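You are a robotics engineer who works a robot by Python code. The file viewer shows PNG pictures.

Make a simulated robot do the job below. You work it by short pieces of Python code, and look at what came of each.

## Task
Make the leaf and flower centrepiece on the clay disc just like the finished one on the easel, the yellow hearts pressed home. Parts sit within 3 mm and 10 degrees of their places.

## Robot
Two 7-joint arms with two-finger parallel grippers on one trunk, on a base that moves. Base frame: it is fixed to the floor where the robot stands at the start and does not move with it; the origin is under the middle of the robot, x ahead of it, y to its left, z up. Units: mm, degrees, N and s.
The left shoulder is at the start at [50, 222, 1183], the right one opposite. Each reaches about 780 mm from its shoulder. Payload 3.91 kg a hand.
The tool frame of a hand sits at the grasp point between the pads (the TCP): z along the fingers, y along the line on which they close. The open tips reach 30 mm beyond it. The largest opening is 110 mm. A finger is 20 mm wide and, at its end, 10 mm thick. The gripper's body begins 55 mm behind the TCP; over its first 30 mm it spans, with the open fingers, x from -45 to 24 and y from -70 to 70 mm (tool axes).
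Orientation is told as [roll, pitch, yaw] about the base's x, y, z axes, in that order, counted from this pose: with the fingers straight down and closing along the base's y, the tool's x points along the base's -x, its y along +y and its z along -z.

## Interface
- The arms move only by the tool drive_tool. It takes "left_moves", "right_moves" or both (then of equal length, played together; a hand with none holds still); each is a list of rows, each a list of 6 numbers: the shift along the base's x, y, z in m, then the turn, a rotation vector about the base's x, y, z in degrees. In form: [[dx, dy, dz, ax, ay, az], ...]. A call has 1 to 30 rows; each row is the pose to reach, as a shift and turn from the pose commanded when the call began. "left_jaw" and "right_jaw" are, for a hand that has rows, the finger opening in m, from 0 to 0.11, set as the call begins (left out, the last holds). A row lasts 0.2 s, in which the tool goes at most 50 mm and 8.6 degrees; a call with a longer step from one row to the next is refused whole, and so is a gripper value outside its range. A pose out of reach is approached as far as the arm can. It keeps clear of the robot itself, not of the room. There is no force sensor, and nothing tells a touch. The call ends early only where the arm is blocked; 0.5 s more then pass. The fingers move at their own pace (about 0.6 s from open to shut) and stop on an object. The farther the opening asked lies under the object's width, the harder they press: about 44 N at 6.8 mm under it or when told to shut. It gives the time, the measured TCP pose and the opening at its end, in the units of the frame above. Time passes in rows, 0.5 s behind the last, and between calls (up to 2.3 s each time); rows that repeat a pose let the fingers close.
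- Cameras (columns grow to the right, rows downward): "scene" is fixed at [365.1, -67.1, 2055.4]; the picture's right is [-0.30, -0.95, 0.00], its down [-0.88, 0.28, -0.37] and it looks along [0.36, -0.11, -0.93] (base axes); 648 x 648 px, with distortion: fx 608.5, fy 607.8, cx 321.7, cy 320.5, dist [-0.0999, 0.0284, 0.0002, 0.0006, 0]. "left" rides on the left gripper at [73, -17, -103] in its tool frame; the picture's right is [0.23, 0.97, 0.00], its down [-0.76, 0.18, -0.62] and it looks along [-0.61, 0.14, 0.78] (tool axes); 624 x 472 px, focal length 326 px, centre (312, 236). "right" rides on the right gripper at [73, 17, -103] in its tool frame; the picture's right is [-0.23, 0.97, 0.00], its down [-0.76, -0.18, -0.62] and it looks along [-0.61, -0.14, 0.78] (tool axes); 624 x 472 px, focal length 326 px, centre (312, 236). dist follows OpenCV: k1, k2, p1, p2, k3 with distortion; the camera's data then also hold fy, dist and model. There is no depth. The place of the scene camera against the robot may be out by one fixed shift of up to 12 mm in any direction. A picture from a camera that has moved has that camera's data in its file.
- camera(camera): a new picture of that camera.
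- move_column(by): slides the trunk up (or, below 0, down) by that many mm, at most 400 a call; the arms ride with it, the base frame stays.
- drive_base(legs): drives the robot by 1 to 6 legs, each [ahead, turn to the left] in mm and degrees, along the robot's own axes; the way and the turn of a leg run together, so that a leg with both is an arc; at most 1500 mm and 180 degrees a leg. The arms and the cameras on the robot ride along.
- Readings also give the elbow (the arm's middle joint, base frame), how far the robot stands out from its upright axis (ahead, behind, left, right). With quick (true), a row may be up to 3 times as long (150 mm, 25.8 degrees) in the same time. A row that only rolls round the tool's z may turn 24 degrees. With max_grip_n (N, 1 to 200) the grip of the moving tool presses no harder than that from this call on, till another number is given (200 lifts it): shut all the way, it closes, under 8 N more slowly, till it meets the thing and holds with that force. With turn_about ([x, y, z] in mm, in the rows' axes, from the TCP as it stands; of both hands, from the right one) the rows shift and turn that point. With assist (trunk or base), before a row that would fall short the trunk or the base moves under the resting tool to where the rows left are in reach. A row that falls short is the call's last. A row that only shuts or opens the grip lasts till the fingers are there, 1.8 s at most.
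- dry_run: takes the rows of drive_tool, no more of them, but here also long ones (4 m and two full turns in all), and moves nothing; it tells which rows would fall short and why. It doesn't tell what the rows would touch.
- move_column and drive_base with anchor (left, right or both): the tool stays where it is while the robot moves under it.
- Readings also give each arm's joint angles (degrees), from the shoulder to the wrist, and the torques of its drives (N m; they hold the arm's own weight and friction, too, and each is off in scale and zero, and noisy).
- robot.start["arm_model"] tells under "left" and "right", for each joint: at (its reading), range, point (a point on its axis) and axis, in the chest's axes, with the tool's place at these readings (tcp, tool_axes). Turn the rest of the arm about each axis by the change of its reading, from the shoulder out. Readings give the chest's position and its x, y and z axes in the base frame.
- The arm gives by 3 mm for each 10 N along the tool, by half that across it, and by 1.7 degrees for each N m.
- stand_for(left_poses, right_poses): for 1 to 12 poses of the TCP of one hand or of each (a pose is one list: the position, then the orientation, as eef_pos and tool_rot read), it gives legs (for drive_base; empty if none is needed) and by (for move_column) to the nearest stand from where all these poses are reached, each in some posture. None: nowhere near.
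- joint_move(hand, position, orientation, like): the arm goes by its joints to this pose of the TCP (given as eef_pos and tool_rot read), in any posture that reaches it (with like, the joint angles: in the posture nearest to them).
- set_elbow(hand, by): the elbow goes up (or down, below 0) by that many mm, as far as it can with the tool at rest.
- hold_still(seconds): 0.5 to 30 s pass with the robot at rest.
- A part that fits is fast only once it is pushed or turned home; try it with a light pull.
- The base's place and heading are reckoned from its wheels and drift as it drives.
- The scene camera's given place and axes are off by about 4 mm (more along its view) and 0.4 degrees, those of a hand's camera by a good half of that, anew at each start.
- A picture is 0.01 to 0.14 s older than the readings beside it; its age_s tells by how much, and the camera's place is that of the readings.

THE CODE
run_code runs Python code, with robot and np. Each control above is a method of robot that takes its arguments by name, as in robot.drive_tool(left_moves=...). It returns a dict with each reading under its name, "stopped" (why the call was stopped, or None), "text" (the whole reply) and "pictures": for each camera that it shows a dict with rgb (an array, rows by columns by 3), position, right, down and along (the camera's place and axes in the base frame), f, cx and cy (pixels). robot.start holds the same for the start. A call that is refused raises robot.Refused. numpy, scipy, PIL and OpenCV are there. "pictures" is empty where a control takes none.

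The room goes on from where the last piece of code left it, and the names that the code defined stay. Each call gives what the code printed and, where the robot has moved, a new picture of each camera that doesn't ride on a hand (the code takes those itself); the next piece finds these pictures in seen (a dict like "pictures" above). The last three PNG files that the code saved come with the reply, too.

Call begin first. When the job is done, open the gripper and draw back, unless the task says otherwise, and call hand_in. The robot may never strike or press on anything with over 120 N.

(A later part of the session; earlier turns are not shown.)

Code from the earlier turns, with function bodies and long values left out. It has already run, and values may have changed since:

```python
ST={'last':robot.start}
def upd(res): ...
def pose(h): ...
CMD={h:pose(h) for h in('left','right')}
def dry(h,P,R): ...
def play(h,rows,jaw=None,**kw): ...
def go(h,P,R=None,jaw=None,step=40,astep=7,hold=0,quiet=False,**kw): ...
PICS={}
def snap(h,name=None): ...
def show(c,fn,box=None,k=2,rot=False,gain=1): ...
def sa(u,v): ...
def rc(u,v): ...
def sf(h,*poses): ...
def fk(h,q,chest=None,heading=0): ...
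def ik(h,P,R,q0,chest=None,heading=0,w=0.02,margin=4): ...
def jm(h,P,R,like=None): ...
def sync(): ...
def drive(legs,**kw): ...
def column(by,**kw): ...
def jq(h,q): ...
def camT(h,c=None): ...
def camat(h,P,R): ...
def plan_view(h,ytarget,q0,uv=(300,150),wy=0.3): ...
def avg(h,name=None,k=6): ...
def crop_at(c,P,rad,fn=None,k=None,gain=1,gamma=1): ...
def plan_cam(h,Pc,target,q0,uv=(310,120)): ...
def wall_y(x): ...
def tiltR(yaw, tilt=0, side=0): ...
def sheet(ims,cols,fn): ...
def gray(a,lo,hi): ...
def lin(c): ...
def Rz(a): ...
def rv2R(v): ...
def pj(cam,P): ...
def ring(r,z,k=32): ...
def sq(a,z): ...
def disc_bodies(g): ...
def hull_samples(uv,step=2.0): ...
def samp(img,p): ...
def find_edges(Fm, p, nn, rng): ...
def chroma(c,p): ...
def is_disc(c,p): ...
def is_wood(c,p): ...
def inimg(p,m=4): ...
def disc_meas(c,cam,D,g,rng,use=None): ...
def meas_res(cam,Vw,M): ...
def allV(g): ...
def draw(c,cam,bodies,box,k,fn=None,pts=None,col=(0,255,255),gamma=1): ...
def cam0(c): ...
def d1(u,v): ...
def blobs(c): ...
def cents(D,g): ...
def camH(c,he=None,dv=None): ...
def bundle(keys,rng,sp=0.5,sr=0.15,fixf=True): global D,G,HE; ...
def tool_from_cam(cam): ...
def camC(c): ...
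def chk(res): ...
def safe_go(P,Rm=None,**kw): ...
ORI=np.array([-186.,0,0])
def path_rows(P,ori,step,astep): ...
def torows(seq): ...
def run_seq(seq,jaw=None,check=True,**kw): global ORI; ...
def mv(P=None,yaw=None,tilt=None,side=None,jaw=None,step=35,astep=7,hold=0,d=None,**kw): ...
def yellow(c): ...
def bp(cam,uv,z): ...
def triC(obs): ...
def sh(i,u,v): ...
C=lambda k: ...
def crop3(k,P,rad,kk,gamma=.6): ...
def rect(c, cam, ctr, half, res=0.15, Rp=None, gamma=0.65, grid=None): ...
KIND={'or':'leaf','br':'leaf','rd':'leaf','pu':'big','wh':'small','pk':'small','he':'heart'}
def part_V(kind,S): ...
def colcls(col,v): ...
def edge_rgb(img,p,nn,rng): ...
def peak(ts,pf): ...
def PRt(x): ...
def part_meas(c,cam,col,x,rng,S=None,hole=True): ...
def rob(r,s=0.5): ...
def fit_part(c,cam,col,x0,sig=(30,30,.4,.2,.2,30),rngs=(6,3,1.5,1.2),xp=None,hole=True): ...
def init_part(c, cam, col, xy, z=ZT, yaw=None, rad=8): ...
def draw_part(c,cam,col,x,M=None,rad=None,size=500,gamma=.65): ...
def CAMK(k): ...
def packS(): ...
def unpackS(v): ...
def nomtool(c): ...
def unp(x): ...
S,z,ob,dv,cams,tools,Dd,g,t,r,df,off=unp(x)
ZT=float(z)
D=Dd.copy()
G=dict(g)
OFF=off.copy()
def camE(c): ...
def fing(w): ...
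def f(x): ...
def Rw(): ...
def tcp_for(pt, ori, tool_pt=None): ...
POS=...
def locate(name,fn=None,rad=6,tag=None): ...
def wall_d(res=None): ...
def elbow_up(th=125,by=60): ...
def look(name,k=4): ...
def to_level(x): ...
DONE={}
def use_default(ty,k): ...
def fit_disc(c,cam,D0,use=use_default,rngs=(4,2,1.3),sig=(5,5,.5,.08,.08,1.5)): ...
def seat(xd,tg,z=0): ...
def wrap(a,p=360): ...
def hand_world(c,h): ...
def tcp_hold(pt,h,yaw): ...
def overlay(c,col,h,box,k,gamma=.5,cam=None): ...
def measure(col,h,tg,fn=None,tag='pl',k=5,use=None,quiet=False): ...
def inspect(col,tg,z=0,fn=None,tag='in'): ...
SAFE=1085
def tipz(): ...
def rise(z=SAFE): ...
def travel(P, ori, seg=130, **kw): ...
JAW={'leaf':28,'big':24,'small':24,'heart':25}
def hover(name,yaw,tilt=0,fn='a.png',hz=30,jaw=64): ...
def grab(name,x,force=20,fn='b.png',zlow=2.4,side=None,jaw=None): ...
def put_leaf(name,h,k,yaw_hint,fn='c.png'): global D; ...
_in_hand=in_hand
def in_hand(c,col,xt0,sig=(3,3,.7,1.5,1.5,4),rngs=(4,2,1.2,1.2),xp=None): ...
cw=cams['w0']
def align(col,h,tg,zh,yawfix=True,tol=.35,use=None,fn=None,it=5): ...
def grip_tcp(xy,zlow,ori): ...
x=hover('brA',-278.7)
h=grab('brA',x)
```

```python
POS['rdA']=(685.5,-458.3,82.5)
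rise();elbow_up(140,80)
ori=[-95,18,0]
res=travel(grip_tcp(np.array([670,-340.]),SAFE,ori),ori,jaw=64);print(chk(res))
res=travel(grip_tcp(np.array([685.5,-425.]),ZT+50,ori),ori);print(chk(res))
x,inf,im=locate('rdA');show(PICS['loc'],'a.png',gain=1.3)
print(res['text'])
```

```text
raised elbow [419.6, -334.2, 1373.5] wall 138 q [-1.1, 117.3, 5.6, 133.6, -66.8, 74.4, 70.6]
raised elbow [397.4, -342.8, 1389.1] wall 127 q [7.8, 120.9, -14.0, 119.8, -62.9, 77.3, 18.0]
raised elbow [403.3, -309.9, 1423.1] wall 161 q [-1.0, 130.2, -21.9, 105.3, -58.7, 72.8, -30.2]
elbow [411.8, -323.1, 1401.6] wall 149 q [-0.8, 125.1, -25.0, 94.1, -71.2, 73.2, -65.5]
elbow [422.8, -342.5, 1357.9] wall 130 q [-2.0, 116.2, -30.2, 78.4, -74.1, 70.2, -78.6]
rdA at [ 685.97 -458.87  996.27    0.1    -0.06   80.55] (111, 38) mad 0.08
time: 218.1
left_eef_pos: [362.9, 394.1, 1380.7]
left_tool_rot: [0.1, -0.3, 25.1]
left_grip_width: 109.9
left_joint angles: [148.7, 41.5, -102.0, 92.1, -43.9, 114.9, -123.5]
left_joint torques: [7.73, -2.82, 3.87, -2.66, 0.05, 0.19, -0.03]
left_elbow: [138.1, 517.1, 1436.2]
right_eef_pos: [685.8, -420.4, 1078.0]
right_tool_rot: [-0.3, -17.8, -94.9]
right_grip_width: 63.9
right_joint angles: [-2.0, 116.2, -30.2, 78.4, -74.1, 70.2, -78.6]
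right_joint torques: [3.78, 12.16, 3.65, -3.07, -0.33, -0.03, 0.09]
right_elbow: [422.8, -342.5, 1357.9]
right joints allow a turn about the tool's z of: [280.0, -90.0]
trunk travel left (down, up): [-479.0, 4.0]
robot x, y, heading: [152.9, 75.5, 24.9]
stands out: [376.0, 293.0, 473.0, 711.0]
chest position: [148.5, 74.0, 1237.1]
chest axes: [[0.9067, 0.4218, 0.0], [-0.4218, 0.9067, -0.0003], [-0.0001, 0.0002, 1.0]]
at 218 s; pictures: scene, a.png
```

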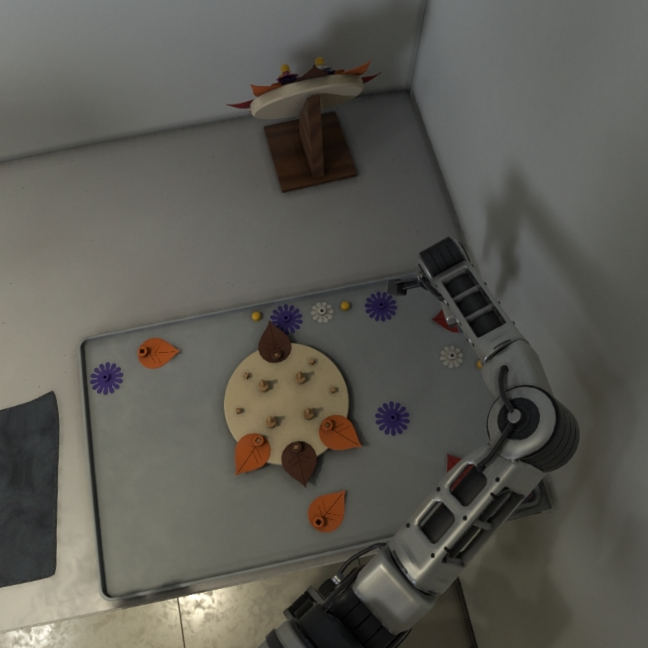

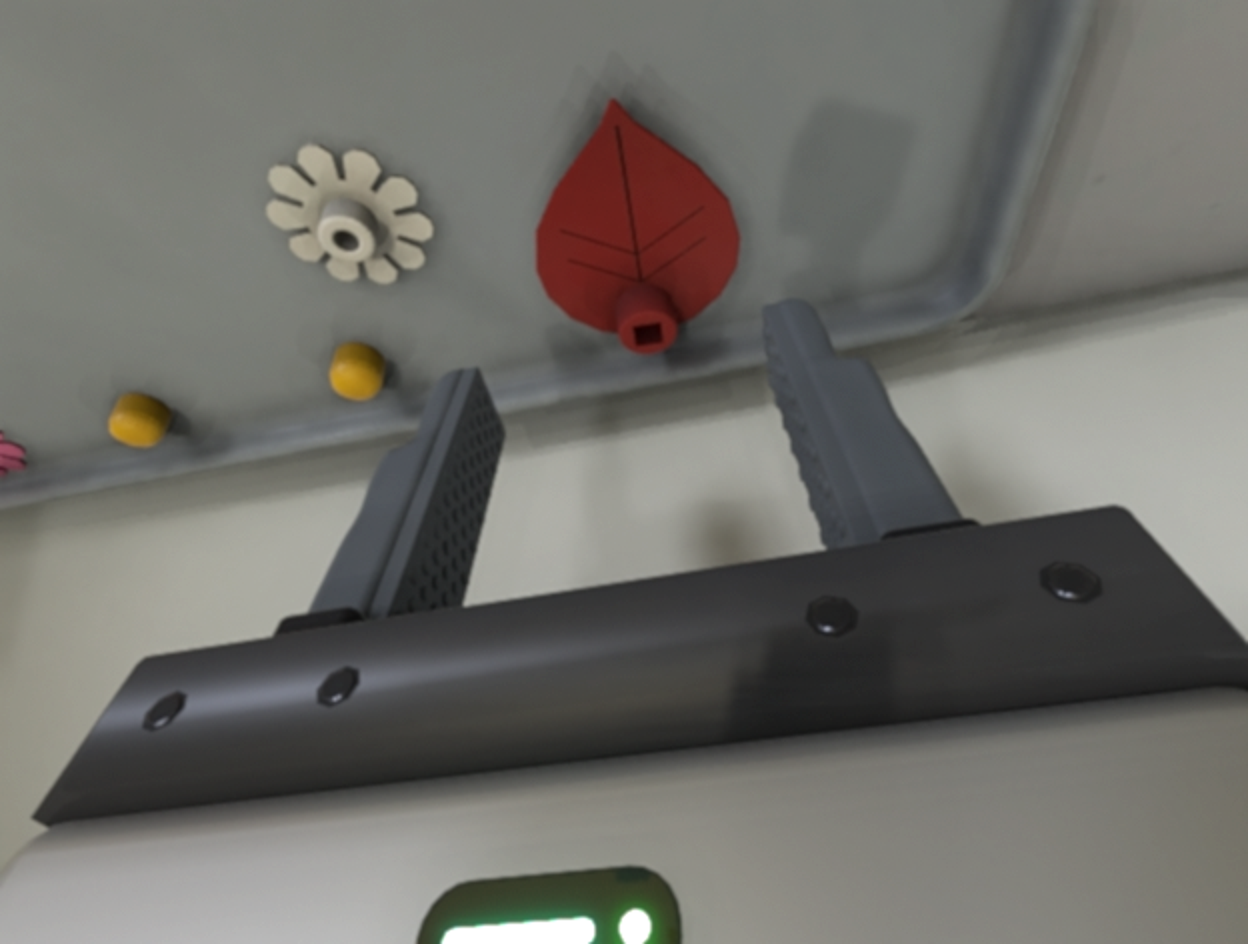

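```python
cam=camE(PICS['loc'])
for uv in[(1000,320),(1120,296),(1240,272)]:
    p=bp(cam,(uv[0]/2,uv[1]/2),994.5);print(p,wall_y(p[0]))
def body_gap(P,ori):
    R=tiltR(*ori);pts=[P+OFF+R@np.array([a,b,c_]) for a in(-45,24) for b in(-70,70) for c_ in(-55,-85)]
    return min(p[1]-wall_y(p[0]) for p in pts)
print('gap',body_gap(grip_tcp(x,ZT+2,ORI),ORI))
elbow_up(135,40)
mv(grip_tcp(x,ZT+30,ORI),step=12)
x,inf,im=locate('rdA');print(chk(ST['last']))
h=grab('rdA',x,zlow=2.0,side=[1,12])
```

```text
[ 798.78 -511.49  994.5 ] -512.6309813302327
[ 836.64 -514.66  994.5 ] -516.6443599894619
[ 872.65 -517.68  994.5 ] -520.4609923057984
gap 18.604516138322538
raised elbow [446.6, -301.8, 1400.1] wall 173 q [-16.1, 127.7, -35.5, 78.6, -54.2, 57.3, -85.2]
rdA at [ 685.4  -458.37  996.23    0.01   -0.     80.49] (135, 47) mad 0.11
elbow [451.1, -316.1, 1375.7] wall 160 q [-17.3, 122.3, -35.8, 71.9, -55.3, 57.1, -89.7]
pre [  4.73   0.7  -32.88   0.05   0.17 175.51] (144, 49) 0.22 vs plan [ 0.71  0.7  -0.03  0.05  0.17  0.02]
w 16.7 held [  4.84   0.22 -32.87   0.08   0.24 176.11] (144, 49) 0.34
lifted, change [-0.58  0.08  0.29  0.23  0.91 -0.14] (144, 49) w 16.7
at 229 s; pictures: scene, b.png
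```

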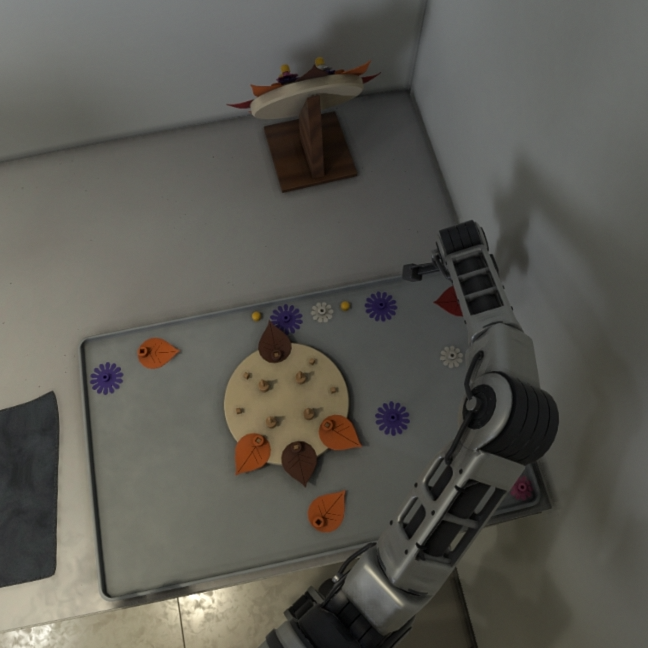

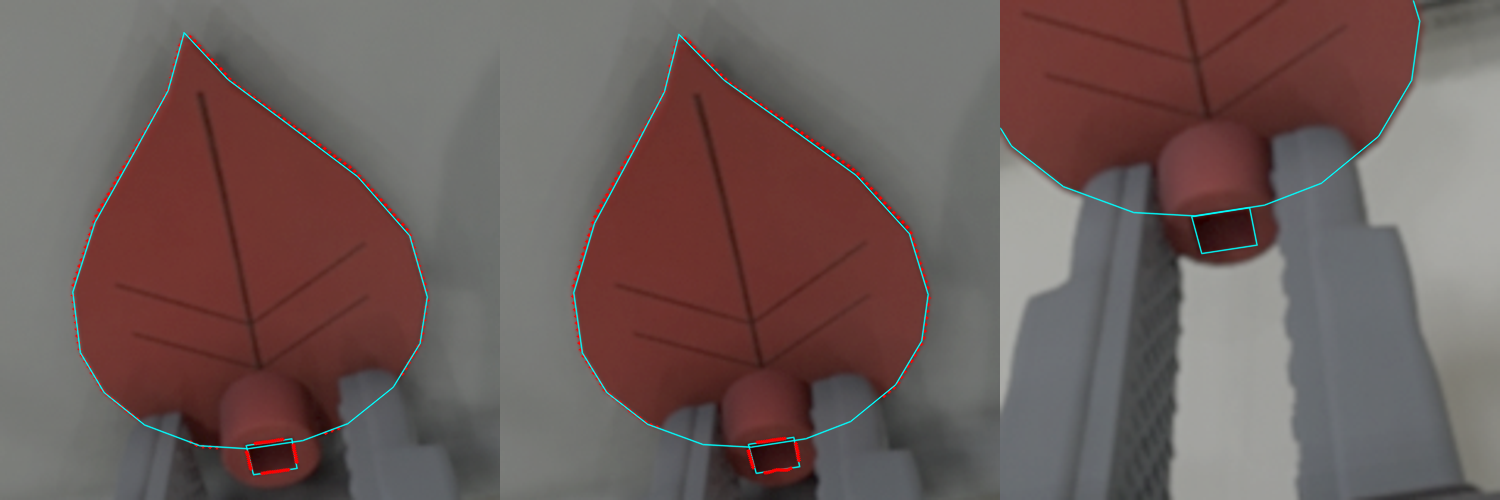

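```python
for k in('g0','g1','g2'):
    hh,inf,cam=_in_hand(PICS[k],'rd',h,sig=(2,2,2,.1,.1,2));print(k,hh,inf['mad'])
    hh,inf,cam=_in_hand(PICS[k],'rd',h,sig=(2,2,2,2,2,2));print(k,hh,inf['mad'])
tg=('peg',2);S_,yw=seat(np.r_[D[:3],0,0,D[3]],tg);yaw=-95+wrap(yw-h[5]+95)
res=travel(tcp_hold(S_+[0,0,68],h,yaw),[yaw,18,0]);print(chk(res))
res=mv(tcp_hold(S_+[0,0,19],h,yaw),step=15);print(chk(res))
e,ey,h2,xd=measure('rd',h,tg,'a.png')
```

```text
g0 [  4.7    0.71 -32.9    0.09   0.29 175.5 ] 0.2058348357608176
g0 [  4.48   0.72 -32.82   0.19   0.77 175.43] 0.13216740073168515
g1 [  4.63   0.29 -32.62   0.13   0.33 176.14] 0.33937671178321127
g1 [  4.05   0.33 -32.36   0.57   1.44 175.94] 0.16540140803647915
g2 [  4.59   0.27 -32.64   0.11   0.34 176.1 ] 0.3215741068733333
g2 [  4.06   0.31 -32.49   0.41   1.5  175.91] 0.1863040756125246
elbow [527.6, -196.7, 1388.1] wall 287 q [-46.0, 139.5, 42.7, 104.5, -66.6, 86.9, -17.8]
elbow [540.0, -189.1, 1374.9] wall 296 q [-51.0, 140.2, 39.9, 105.9, -70.4, 80.2, -15.3]
disc [ 628.71  -91.86 1015.44   -5.08] n 194 8 mad 0.25 sd [0.09 0.29 0.25] | slip [-0.34  0.09  0.15  0.05  0.46 -0.05] (143, 49) | err [  0.21   1.72 -19.38] yaw -0.09
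at 235 s; pictures: scene, a.png
```

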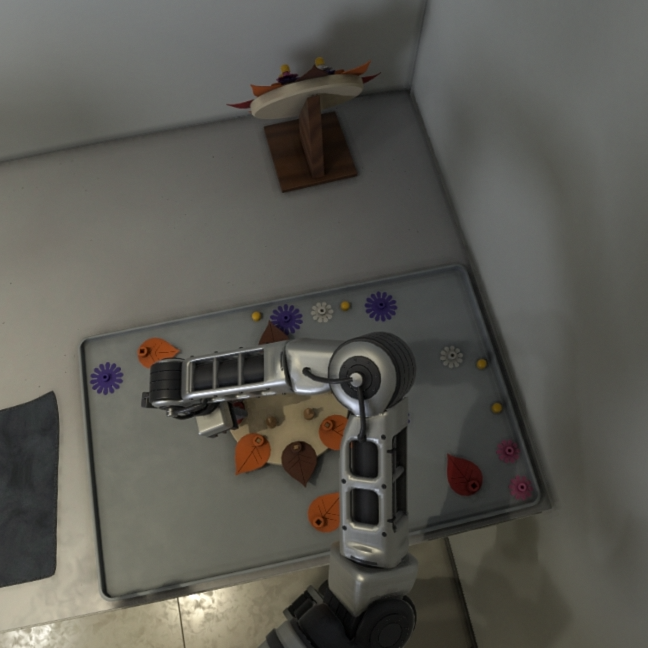

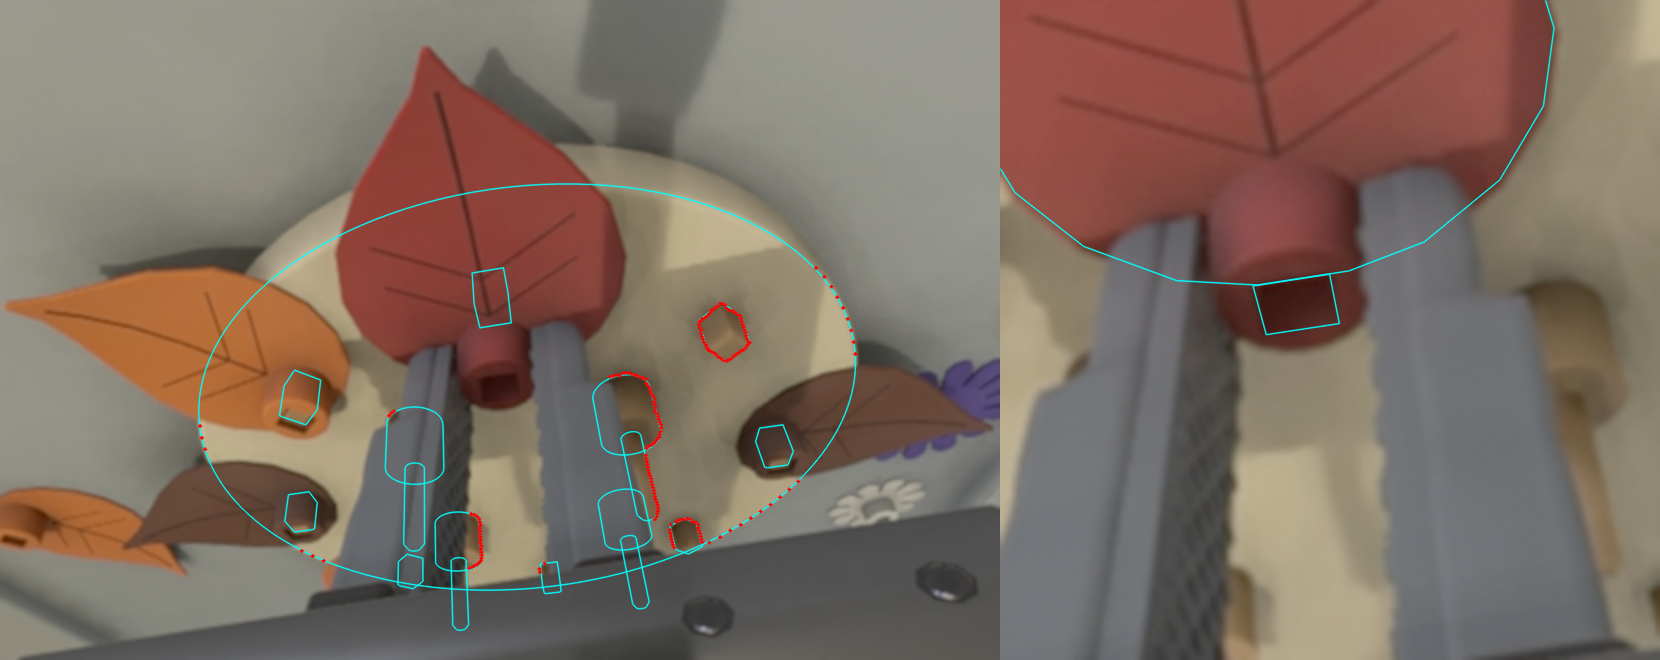

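```python
def set_down(name,h,xy,yaw=None):
    yaw=ORI[0] if yaw is None else yaw;kind=KIND[name[:2]]
    rise(SAFE+2);res=travel(tcp_hold(np.r_[xy,SAFE],h,yaw),[yaw,ORI[1],0]);print(chk(res))
    mv(tcp_hold(np.r_[xy,ZT+8],h,yaw),step=20)
    mv(tcp_hold(np.r_[xy,ZT-0.1],h,yaw),step=2,hold=1)
    mv(jaw=JAW[kind],hold=2);mv(d=[0,0,20],step=8);POS[name]=(xy[0],xy[1],h[5]+yaw)
h=np.array([4.4,0.27,-32.6,0,0,176.0])
set_down('rdA',h,np.array([655,-325.]))
x=hover('rdA',-250)
h=grab('rdA',x)
```

```text
raised elbow [435.4, -342.2, 1337.9] wall 132 q [-7.8, 110.1, 5.3, 109.4, -84.3, 94.1, -43.1]
raised elbow [393.2, -335.6, 1388.9] wall 134 q [7.1, 122.7, -26.3, 100.7, -76.5, 76.7, -63.7]
elbow [389.8, -372.0, 1328.4] wall 97 q [20.9, 110.4, -26.8, 100.6, -87.9, 90.7, -61.9]
elbow [420.7, -304.7, 1414.8] wall 168 q [-7.1, 129.9, -39.3, 94.4, -40.9, 51.2, 68.6]
rdA at [ 654.25 -326.36  996.59   -0.06   -0.02   84.74] (129, 50) mad 0.07
pre [ -0.16   0.72 -31.37   0.03   0.08 334.61] (69, 56) 0.13 vs plan [-0.16  0.72  0.03  0.03  0.08 -0.13]
w 16.2 held [  0.66   0.18 -31.37   0.02   0.06 334.47] (58, 56) 0.23
lifted, change [-0.06  0.12  0.33  0.39 -0.1  -0.15] (55, 41) w 16.2
at 262 s; pictures: scene, a.png, b.png
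```

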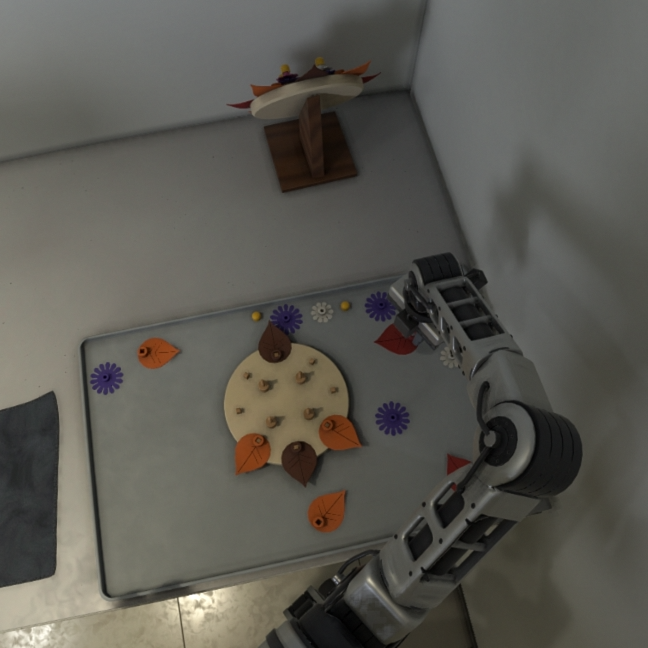

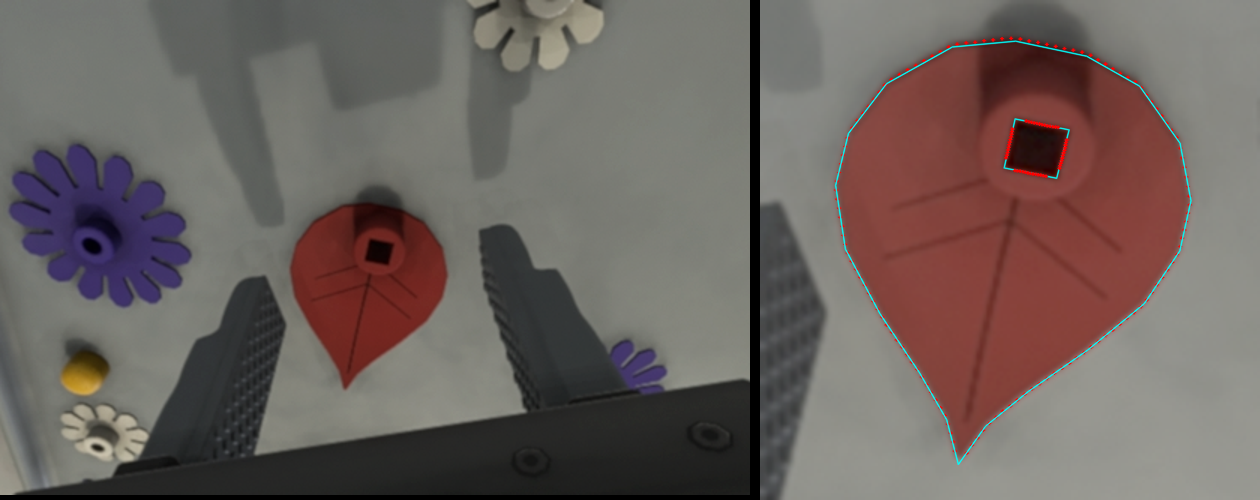

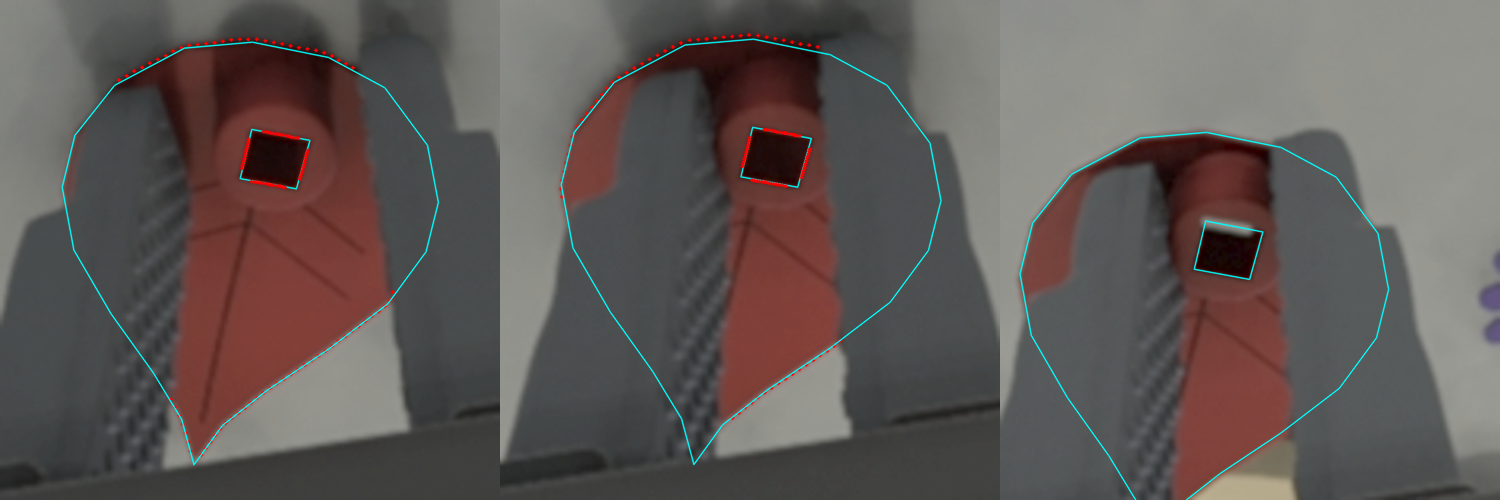

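```python
put_leaf('rdA',h,2,-250)
```

```text
elbow [507.4, -227.7, 1397.7] wall 254 q [-38.2, 135.4, 24.8, 111.6, -62.5, 59.2, 133.0]
disc [ 628.12  -93.33 1015.11   -5.02] n 329 7 mad 0.30 sd [0.07 0.06 0.15] | slip [-0.19  0.03  0.36  0.09  0.03  0.09] (41, 42) | err [ -0.38   0.13 -19.73] yaw -0.12
disc [ 627.55  -93.13 1015.15   -5.04] n 350 6 mad 0.27 sd [0.07 0.06 0.14] | slip [-0.21  0.03  0.4   0.08  0.01  0.05] (41, 41) | err [ -0.8    0.3  -14.35] yaw -0.06
disc [ 627.96  -93.34 1015.5    -5.05] n 348 6 mad 0.31 sd [0.07 0.06 0.14] | slip [-0.22  0.02  0.4   0.1   0.    0.08] (41, 43) | err [  0.35   0.07 -14.19] yaw -0.12
disc [ 628.14  -93.33 1015.41   -5.08] n 342 6 mad 0.28 sd [0.07 0.05 0.14] | slip [-0.17  0.    0.35  0.09 -0.01  0.07] (39, 43) | err [  0.42   0.01 -14.28] yaw -0.17
disc [ 627.72  -92.88 1015.38   -5.03] n 358 6 mad 0.27 sd [0.07 0.05 0.13] | slip [-0.37  0.12  0.56  0.04 -0.1  -0.04] (44, 54) | err [-0.34 -0.   -7.31] yaw -0.09
disc [ 628.09  -93.04 1015.08   -5.05] n 370 6 mad 0.30 sd [0.07 0.05 0.12] | slip [-0.23  0.23  0.54  0.01 -0.02 -0.21] (50, 31) | err [-0.17  0.06 -1.77] yaw -0.12
disc [ 628.59  -93.1  1015.56   -5.  ] 274 | part off seat [ 0.31  0.13 -0.76] tilt [ 0.2  -0.04] yaw 0.2 (114, 0) 0.12
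at 275 s; pictures: scene, c.png
```

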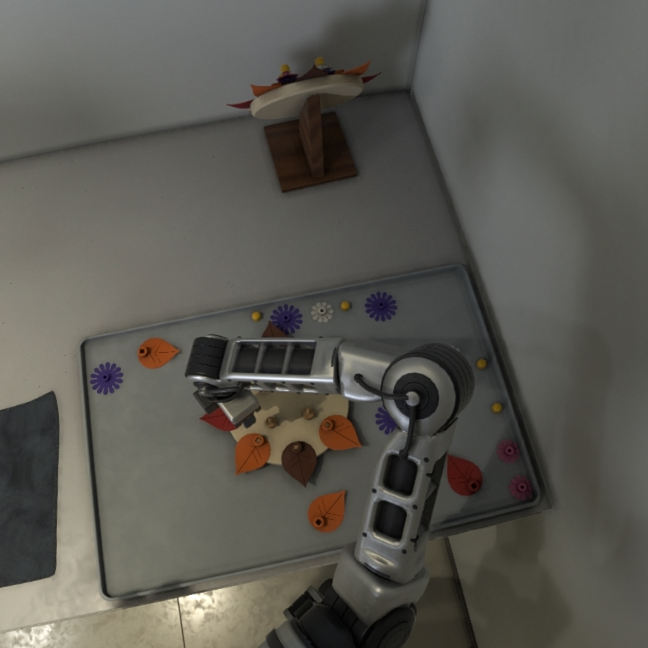

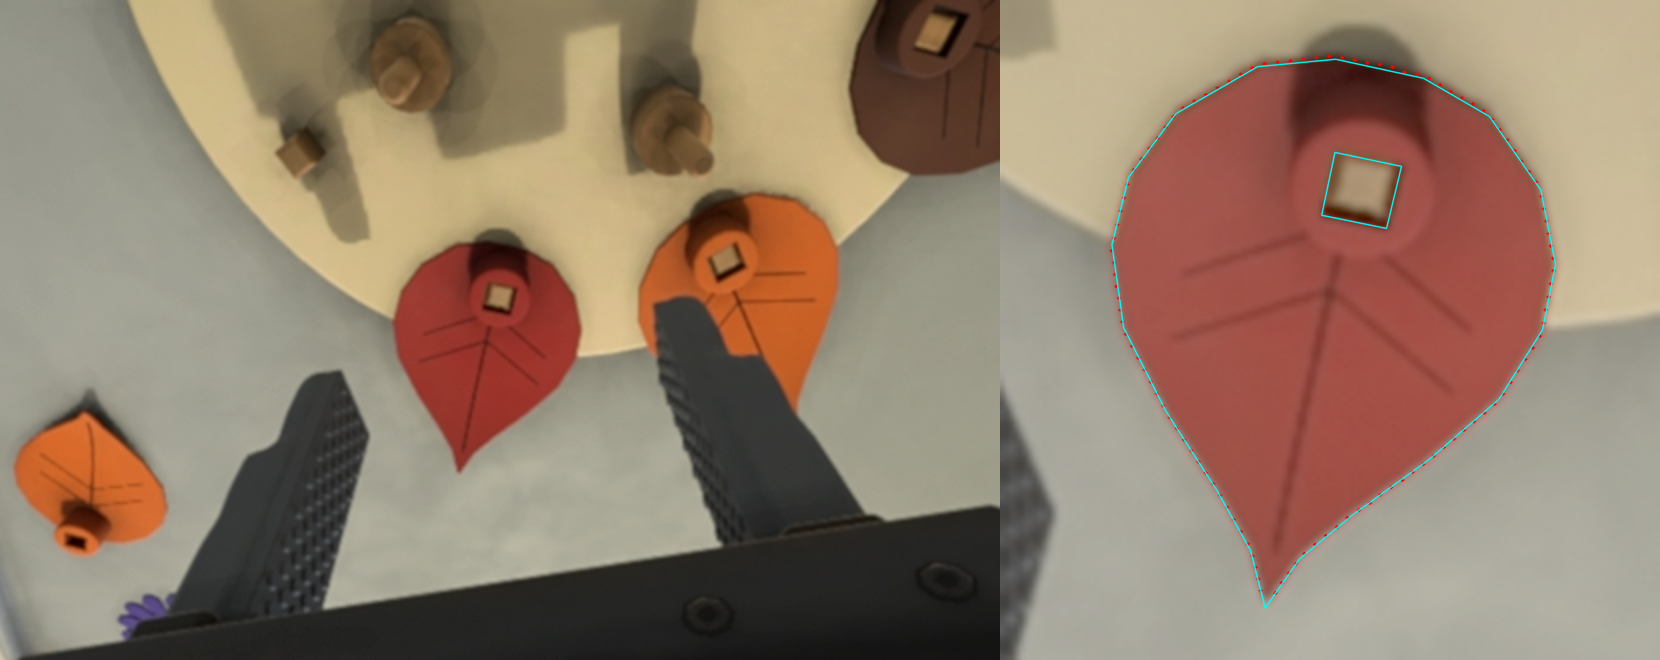

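```python
rise(1130);res=mv(yaw=-150)
res=upd(robot.set_elbow(hand='right',by=50));print(chk(res))
def heading():
    a=ST['last']['chest axes'][0];return np.degrees(np.arctan2(a[1],a[0]))
def base_move(legs):
    global ORI,OFF
    h0=heading();res=upd(robot.drive_base(legs=legs));dh=wrap(heading()-h0)
    p,Rm=pose('right');ORI=ORI+[dh,0,0];CMD['right']=(p,tiltR(*ORI));CMD['left']=pose('left');OFF=np.zeros(3)
    print(res['stopped'],res['robot x, y, heading'],res['chest position'],'tcp',p,res['right_tool_rot'],ORI,chk(res))
    if res['stopped']: raise RuntimeError(res['text'])
e=np.array(res['right_elbow']);print('elbow local',Rz(-heading())@(e-res['chest position']),res['stands out'])
base_move([[0,-20]])
```

```text
elbow [474.9, -238.2, 1426.4] wall 240 q [-26.9, 136.0, 27.6, 107.5, -52.8, 72.4, 28.7]
elbow local [ 164.81 -419.86  190.5 ] [508.0, 293.0, 472.0, 497.0]
None [150.7, 75.4, 5.1] [148.4, 73.2, 1235.9] tcp [ 579.8 -170.3 1159.9] [0.1, 0.1, -170.0] [-169.8    0.     0. ] elbow [354.6, -333.0, 1424.3] wall 133 q [-27.0, 136.0, 27.7, 107.5, -52.9, 72.3, 28.8]
at 282 s; pictures: scene
```

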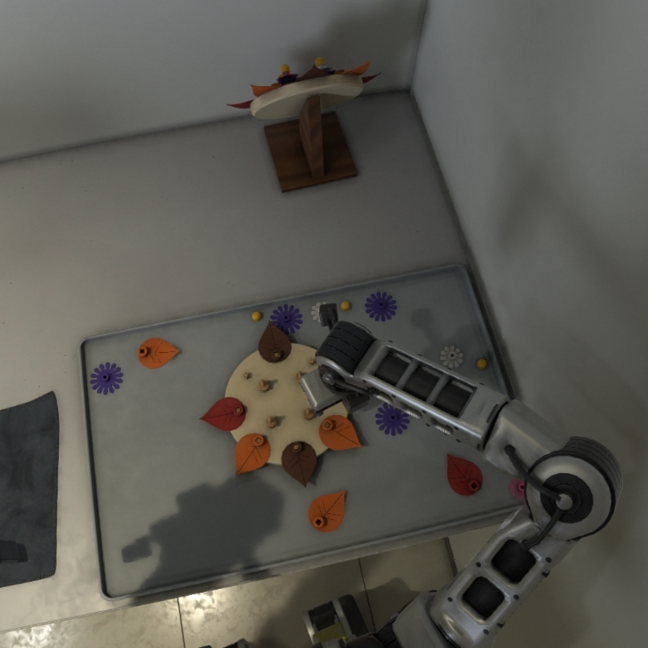

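```python
base_move([[-135,0]])
base_move([[0,50]])
base_move([[90,0]])
base_move([[0,-40]])
def register(tag='reg',fn='a.png',use=None):
    global D,POS,OFF
    c=look(tag);cam=camE(c);best=None
    for dx,dy in[(0,0),(6,0),(-6,0),(0,6),(0,-6)]:
        xd,di=fit_disc(c,cam,D+[dx,dy,0,0],use or use_default,rngs=(8,5,3,1.5,1.3),sig=(15,15,1.,.08,.08,3))
        if best is None or di['n']*(di['mad']<.45)>best[1]['n']*(best[1]['mad']<.45):best=(xd,di)
    xd,di=best;print('disc',xd,di['n'],di['nb'],di['mad'],di['sd'],'was',D)
    t0,Rd=PRt(xd);draw(c,cam,[b[2]@Rd.T+t0 for b in disc_bodies(G)],(62,0,562,330),2,fn,pts=di['M'][:,5:7],gamma=.7)
    return xd
def adopt(xd):
    global D,POS,OFF
    dy=xd[5]-D[3];A=Rz(dy)[:2,:2]
    for k,p in POS.items(): q=A@(np.array(p[:2])-D[:2])+xd[:2];POS[k]=(q[0],q[1],p[2]+dy)
    OFF=OFF+[0,0,(1015.4-xd[2])/0.75];D=np.r_[xd[:2],1015.4,xd[5]];print(D,OFF)
res=travel([620,-75,1150],[-140,0,0],jaw=110);print(chk(res))
xd=register()
```

```text
None [14.9, 60.1, 5.0] [14.1, 61.7, 1236.2] tcp [ 446.  -183.  1160.1] [0.1, 0.0, -170.0] [-169.83    0.      0.  ] elbow [218.0, -344.5, 1420.9] wall 107 q [-27.0, 136.0, 27.7, 107.5, -52.9, 72.3, 28.8]
None [15.7, 60.6, 54.4] [13.6, 61.7, 1236.1] tcp [ 480.1  227.4 1160.1] [0.2, 0.2, -120.9] [-120.63    0.      0.  ] elbow [452.9, -50.2, 1423.1] wall 426 q [-26.9, 136.0, 27.6, 107.6, -52.9, 72.3, 28.8]
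None [65.4, 133.0, 54.3] [65.1, 132.3, 1237.5] tcp [ 531.2  299.6 1161. ] [0.1, 0.2, -120.8] [-120.63    0.      0.  ] elbow [506.2, 20.8, 1425.4] wall 502 q [-26.9, 136.0, 27.6, 107.6, -52.9, 72.3, 28.8]
None [66.1, 131.1, 15.1] [65.7, 133.2, 1237.0] tcp [ 529.6  -34.9 1158.9] [0.1, 0.2, -160.3] [-160.15    0.      0.  ] elbow [335.0, -231.8, 1422.8] wall 232 q [-26.9, 136.0, 27.6, 107.7, -52.9, 72.2, 28.9]
elbow [375.1, -219.0, 1394.0] wall 249 q [-41.3, 136.6, 32.0, 84.0, -54.0, 76.8, -6.3]
disc [ 628.25  -91.44 1016.28    0.     -0.01   -4.76] 384 10 0.26183756312842754 [0.09 0.1  0.26 0.07 0.07 0.08] was [ 628.51  -93.28 1015.66   -5.05]
at 292 s; pictures: scene, a.png
```

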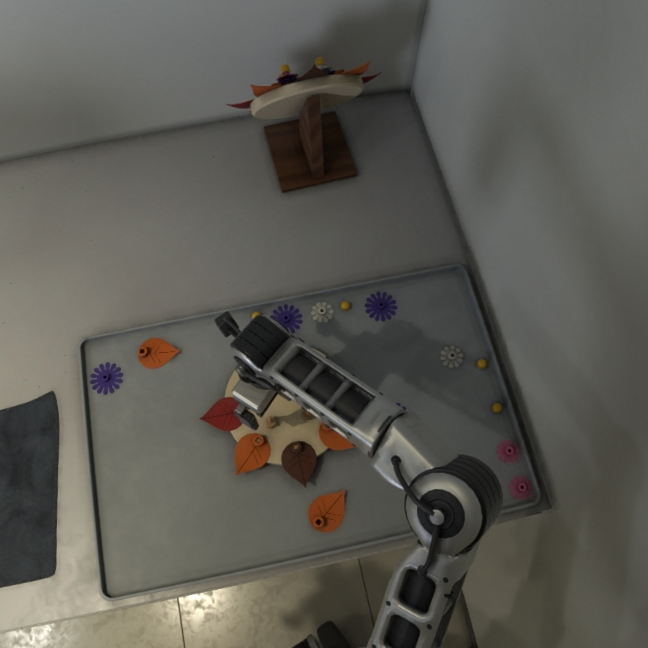

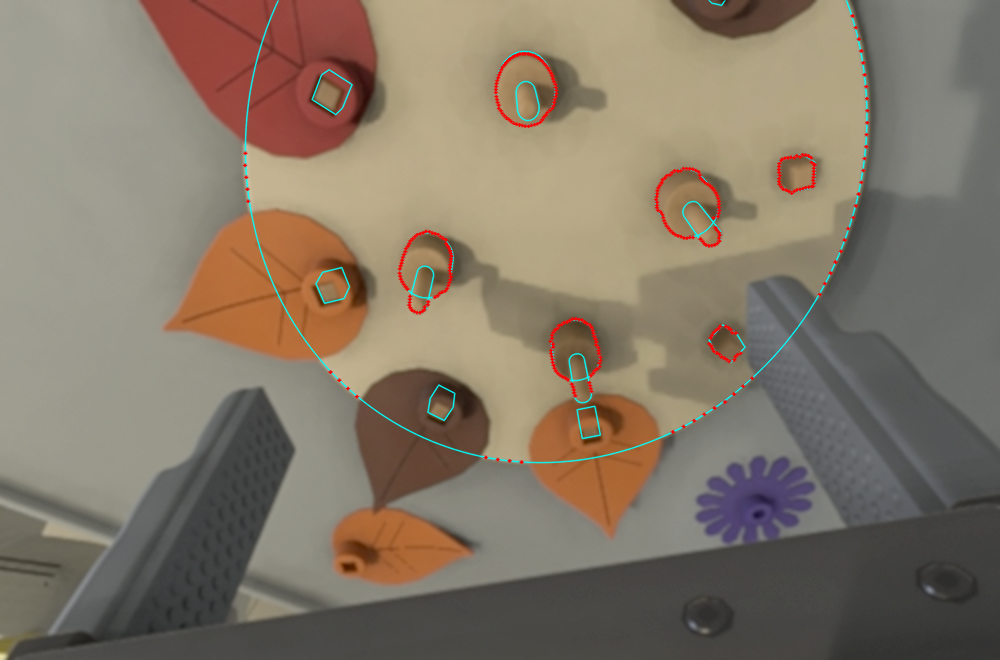

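```python
adopt(xd)
x=hover('orA',-58)
h=grab('orA',x)
put_leaf('orA',h,7,-50)
```

```text
[ 628.25  -91.44 1015.4    -4.76] [ 0.    0.   -1.17]
elbow [289.5, -340.9, 1288.9] wall 118 q [-23.8, 101.2, 22.1, 137.4, -84.4, 80.8, -55.4]
orA at [420.36 -83.8  996.8    0.02   0.01 -58.31] (129, 50) mad 0.09
pre [ -0.34   0.82 -31.26  -0.02   0.01  -0.4 ] (60, 56) 0.16 vs plan [-0.34  0.82  0.04 -0.02  0.01 -0.09]
w 16.9 held [ -0.63   0.32 -31.26  -0.04   0.05  -1.45] (58, 54) 0.20
lifted, change [-0.35  0.03  0.14 -0.19  0.79 -0.3 ] (59, 37) w 16.9
raised elbow [266.3, -319.7, 1369.5] wall 136 q [-3.3, 115.6, 10.2, 135.1, -67.0, 76.3, -61.8]
elbow [412.5, -215.4, 1335.7] wall 256 q [-58.6, 135.4, 31.0, 62.9, -52.3, 71.8, -116.2]
disc [ 629.05  -90.78 1014.33   -4.82] n 250 7 mad 0.27 sd [0.11 0.08 0.18] | slip [-0.26  0.05  0.15 -0.06  0.35 -0.25] (60, 49) | err [  0.99   0.56 -20.24] yaw 0.28
disc [ 629.37  -91.98 1014.17   -4.88] n 260 6 mad 0.31 sd [0.11 0.08 0.17] | slip [-0.2   0.07  0.11 -0.04  0.35 -0.29] (60, 49) | err [  0.17  -0.82 -14.94] yaw 0.13
disc [ 629.4   -92.12 1014.12   -4.77] n 260 6 mad 0.35 sd [0.11 0.08 0.17] | slip [-0.21  0.05  0.13 -0.04  0.35 -0.25] (59, 49) | err [  0.23  -0.45 -15.03] yaw 0.25
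disc [ 629.59  -92.33 1014.     -4.86] n 262 6 mad 0.26 sd [0.11 0.08 0.16] | slip [-0.2   0.08  0.1  -0.05  0.36 -0.32] (59, 48) | err [  0.22  -0.54 -15.14] yaw 0.17
disc [ 628.66  -92.04 1014.38   -4.68] n 261 6 mad 0.31 sd [0.1  0.08 0.17] | slip [-0.17  0.07  0.06 -0.04  0.38 -0.32] (59, 46) | err [ -0.62   0.09 -14.93] yaw 0.36
disc [ 629.65  -91.59 1014.11   -4.73] n 257 6 mad 0.27 sd [0.11 0.08 0.17] | slip [-0.2   0.07  0.11 -0.07  0.35 -0.29] (59, 52) | err [  0.45   0.38 -14.87] yaw 0.26
Traceback (most recent call last):
  File "code61", line 5, in <module>
    put_leaf('orA',h,7,-50)
    ~~~~~~~~^^^^^^^^^^^^^^^
  File "code49", line 61, in put_leaf
    e,h2,xd=align(col,h,tg,14.5,fn=fn)
            ~~~~~^^^^^^^^^^^^^^^^^^^^^
  File "code51", line 14, in align
    if i==it: raise RuntimeError('no convergence')
              ^^^^^^^^^^^^^^^^^^^^^^^^^^^^^^^^^^^^
RuntimeError: no convergence
at 313 s; pictures: scene, a.png, b.png, c.png
```

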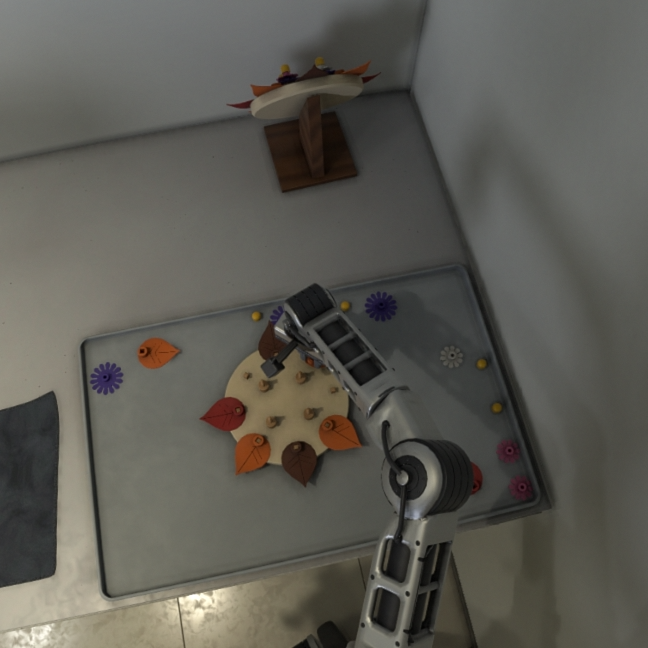

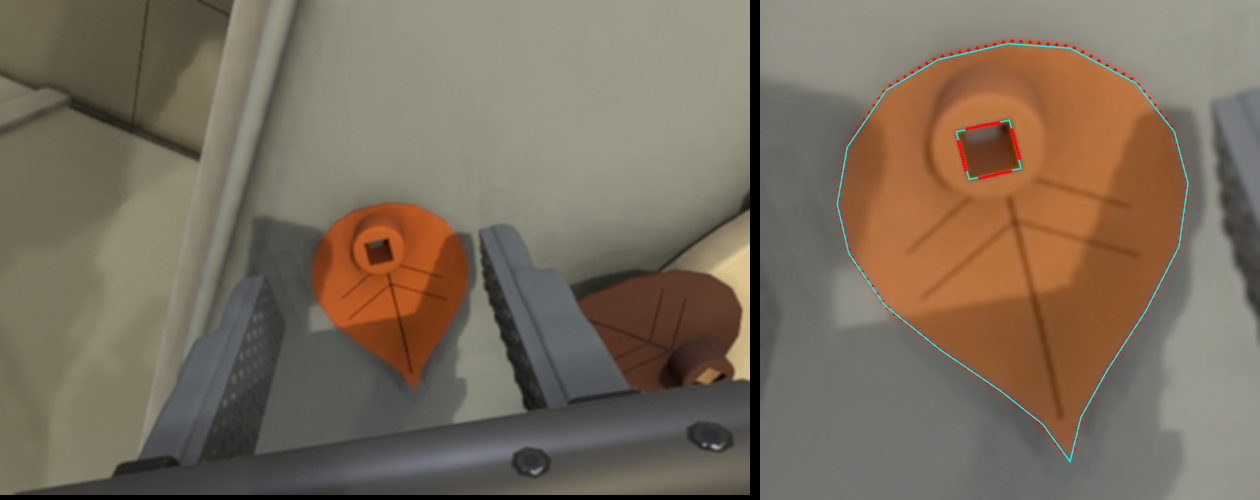

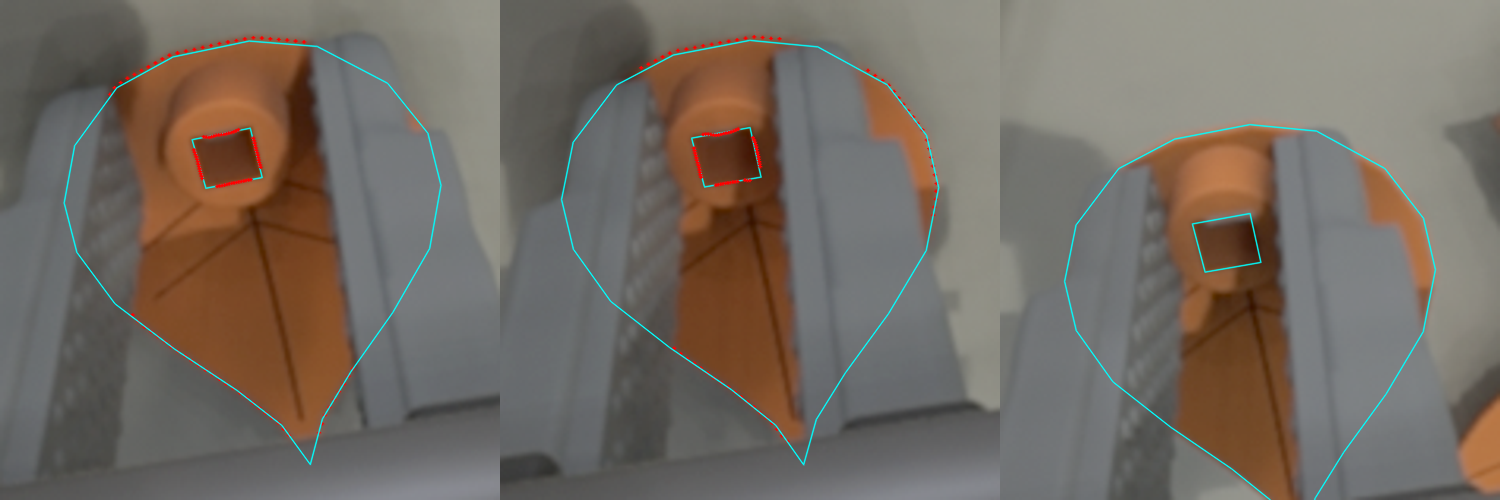

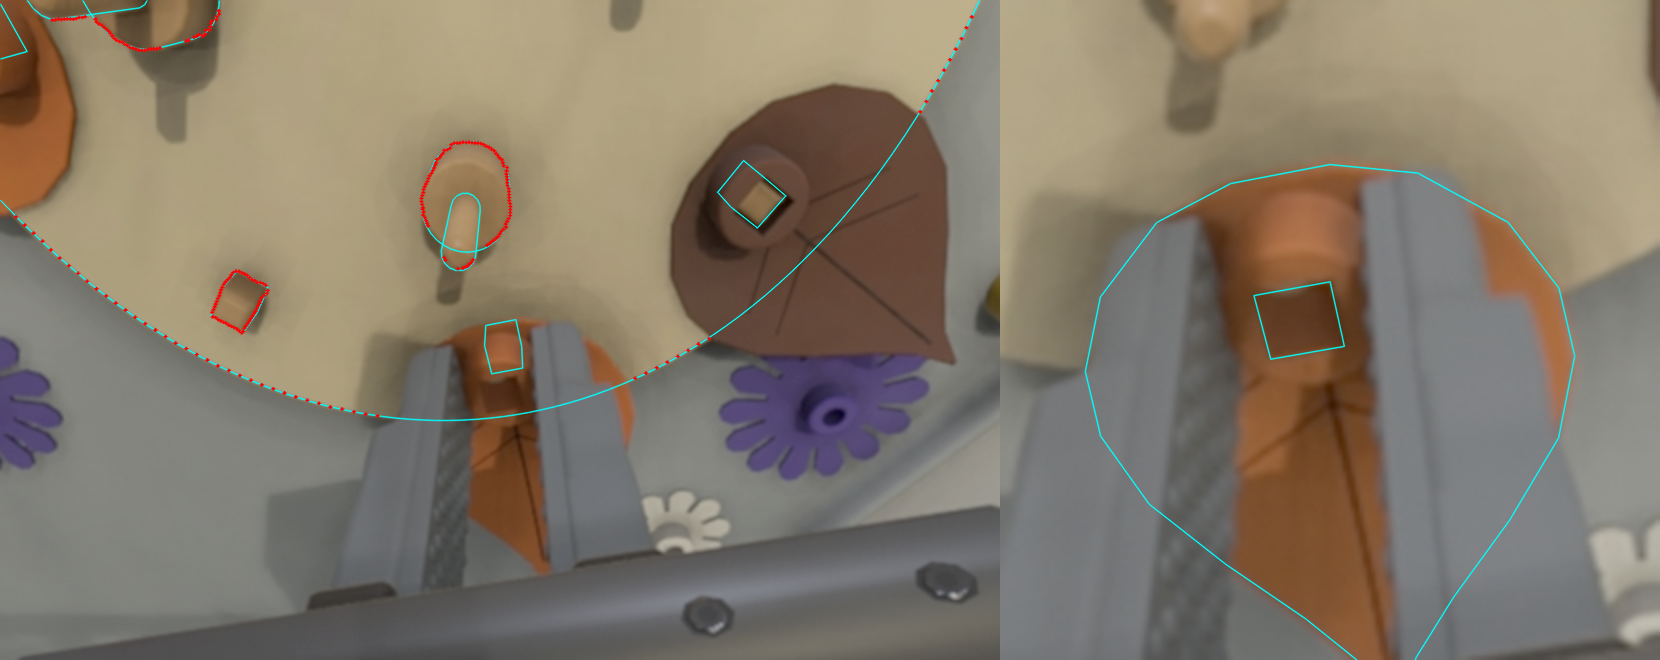

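```python
def nudge(d,yaw=None,up=4.5):
    P=CMD['right'][0]+np.array(d,float);o=ORI.copy()
    if yaw is not None:o[0]=yaw
    return run_seq([(P+[0,0,z],o) for z in(up,up,up*2/3,up/3,0)])
def align(col,h,tg,zh,yawfix=True,tol=.3,use=None,fn=None,it=6):
    for i in range(it+1):
        e,ey,h2,xd=measure(col,h,tg,use=use,fn=fn)
        if not yawfix or abs(ey)<.7: ey=0
        if np.linalg.norm(e[:2])>6 or abs(ey)>8: raise RuntimeError('large error')
        if i>0 and np.linalg.norm(e[:2])<(tol if i<3 else .5) and ey==0 and abs(e[2]+zh)<1.3: return e,h2,xd
        if i==it: raise RuntimeError('no convergence')
        g=1 if i==0 else .8
        nudge([e[0]*g,e[1]*g,e[2]+zh if abs(e[2]+zh)>.7 else 0],ORI[0]+ey)
def put_leaf(name,h,k,yaw_hint,fn='c.png',go_there=True):
    col=name[:2];tg=('peg',k);S_,yw=seat(np.r_[D[:3],0,0,D[3]],tg);yaw=yaw_hint+wrap(yw-h[5]-yaw_hint)
    if go_there:
        P=tcp_hold(S_+[0,0,68],h,yaw);res=travel(P,[yaw,ORI[1],0])
        res=mv(tcp_hold(S_+[0,0,19],h,yaw),step=15);print(chk(res))
    e,h2,xd=align(col,h,tg,14.5,fn=fn)
    mv(d=[0,0,e[2]+7.5],step=1.5)
    e,ey,h3,xd=measure(col,h,tg,fn=fn)
    if abs(e[2]+7.5)>1.2 or abs(h3[2]-h2[2])>1.2: raise RuntimeError('not sliding on')
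    mv(d=[0,0,e[2]+1.2],step=1.5)
    e,ey,h3,xd=measure(col,h,tg,fn=fn)
    if e[2]<-3: raise RuntimeError('not down')
    mv(jaw=27,hold=2);DONE[tg]=[name]
    mv(d=[0,0,18],step=8);mv(d=[0,0,35],step=20);mv(jaw=70,hold=1)
    x,xd=inspect(col,tg,1.0,fn)
put_leaf('orA',h,7,-50,go_there=False)
```

```text
disc [ 629.72  -91.66 1014.04   -4.81] n 257 6 mad 0.27 sd [0.1  0.08 0.17] | slip [-0.22  0.06  0.14 -0.08  0.37 -0.26] (59, 55) | err [  0.44   0.25 -14.94] yaw 0.19
disc [ 629.33  -92.13 1014.27   -4.79] n 262 6 mad 0.30 sd [0.11 0.08 0.17] | slip [-0.2   0.05  0.09 -0.04  0.35 -0.28] (59, 49) | err [ -0.24  -0.09 -14.72] yaw 0.25
disc [ 629.54  -92.52 1013.94   -4.86] n 270 6 mad 0.32 sd [0.1  0.08 0.15] | slip [-0.12  0.08 -0.15 -0.07  0.05 -0.33] (59, 48) | err [ 0.09 -0.91 -8.06] yaw 0.18
disc [ 629.58  -92.39 1012.85   -4.83] n 299 6 mad 0.35 sd [0.09 0.07 0.15] | slip [ 0.11 -0.1  -0.23  0.03  0.21 -0.12] (59, 48) | err [ 0.09 -0.8  -2.74] yaw 0.21
disc [ 629.22  -91.53 1014.63   -4.73] 194 | part off seat [0.36 0.11 0.36] tilt [-0.41 -0.09] yaw -0.5 (119, 0) 0.11
at 320 s; pictures: scene, c.png
```

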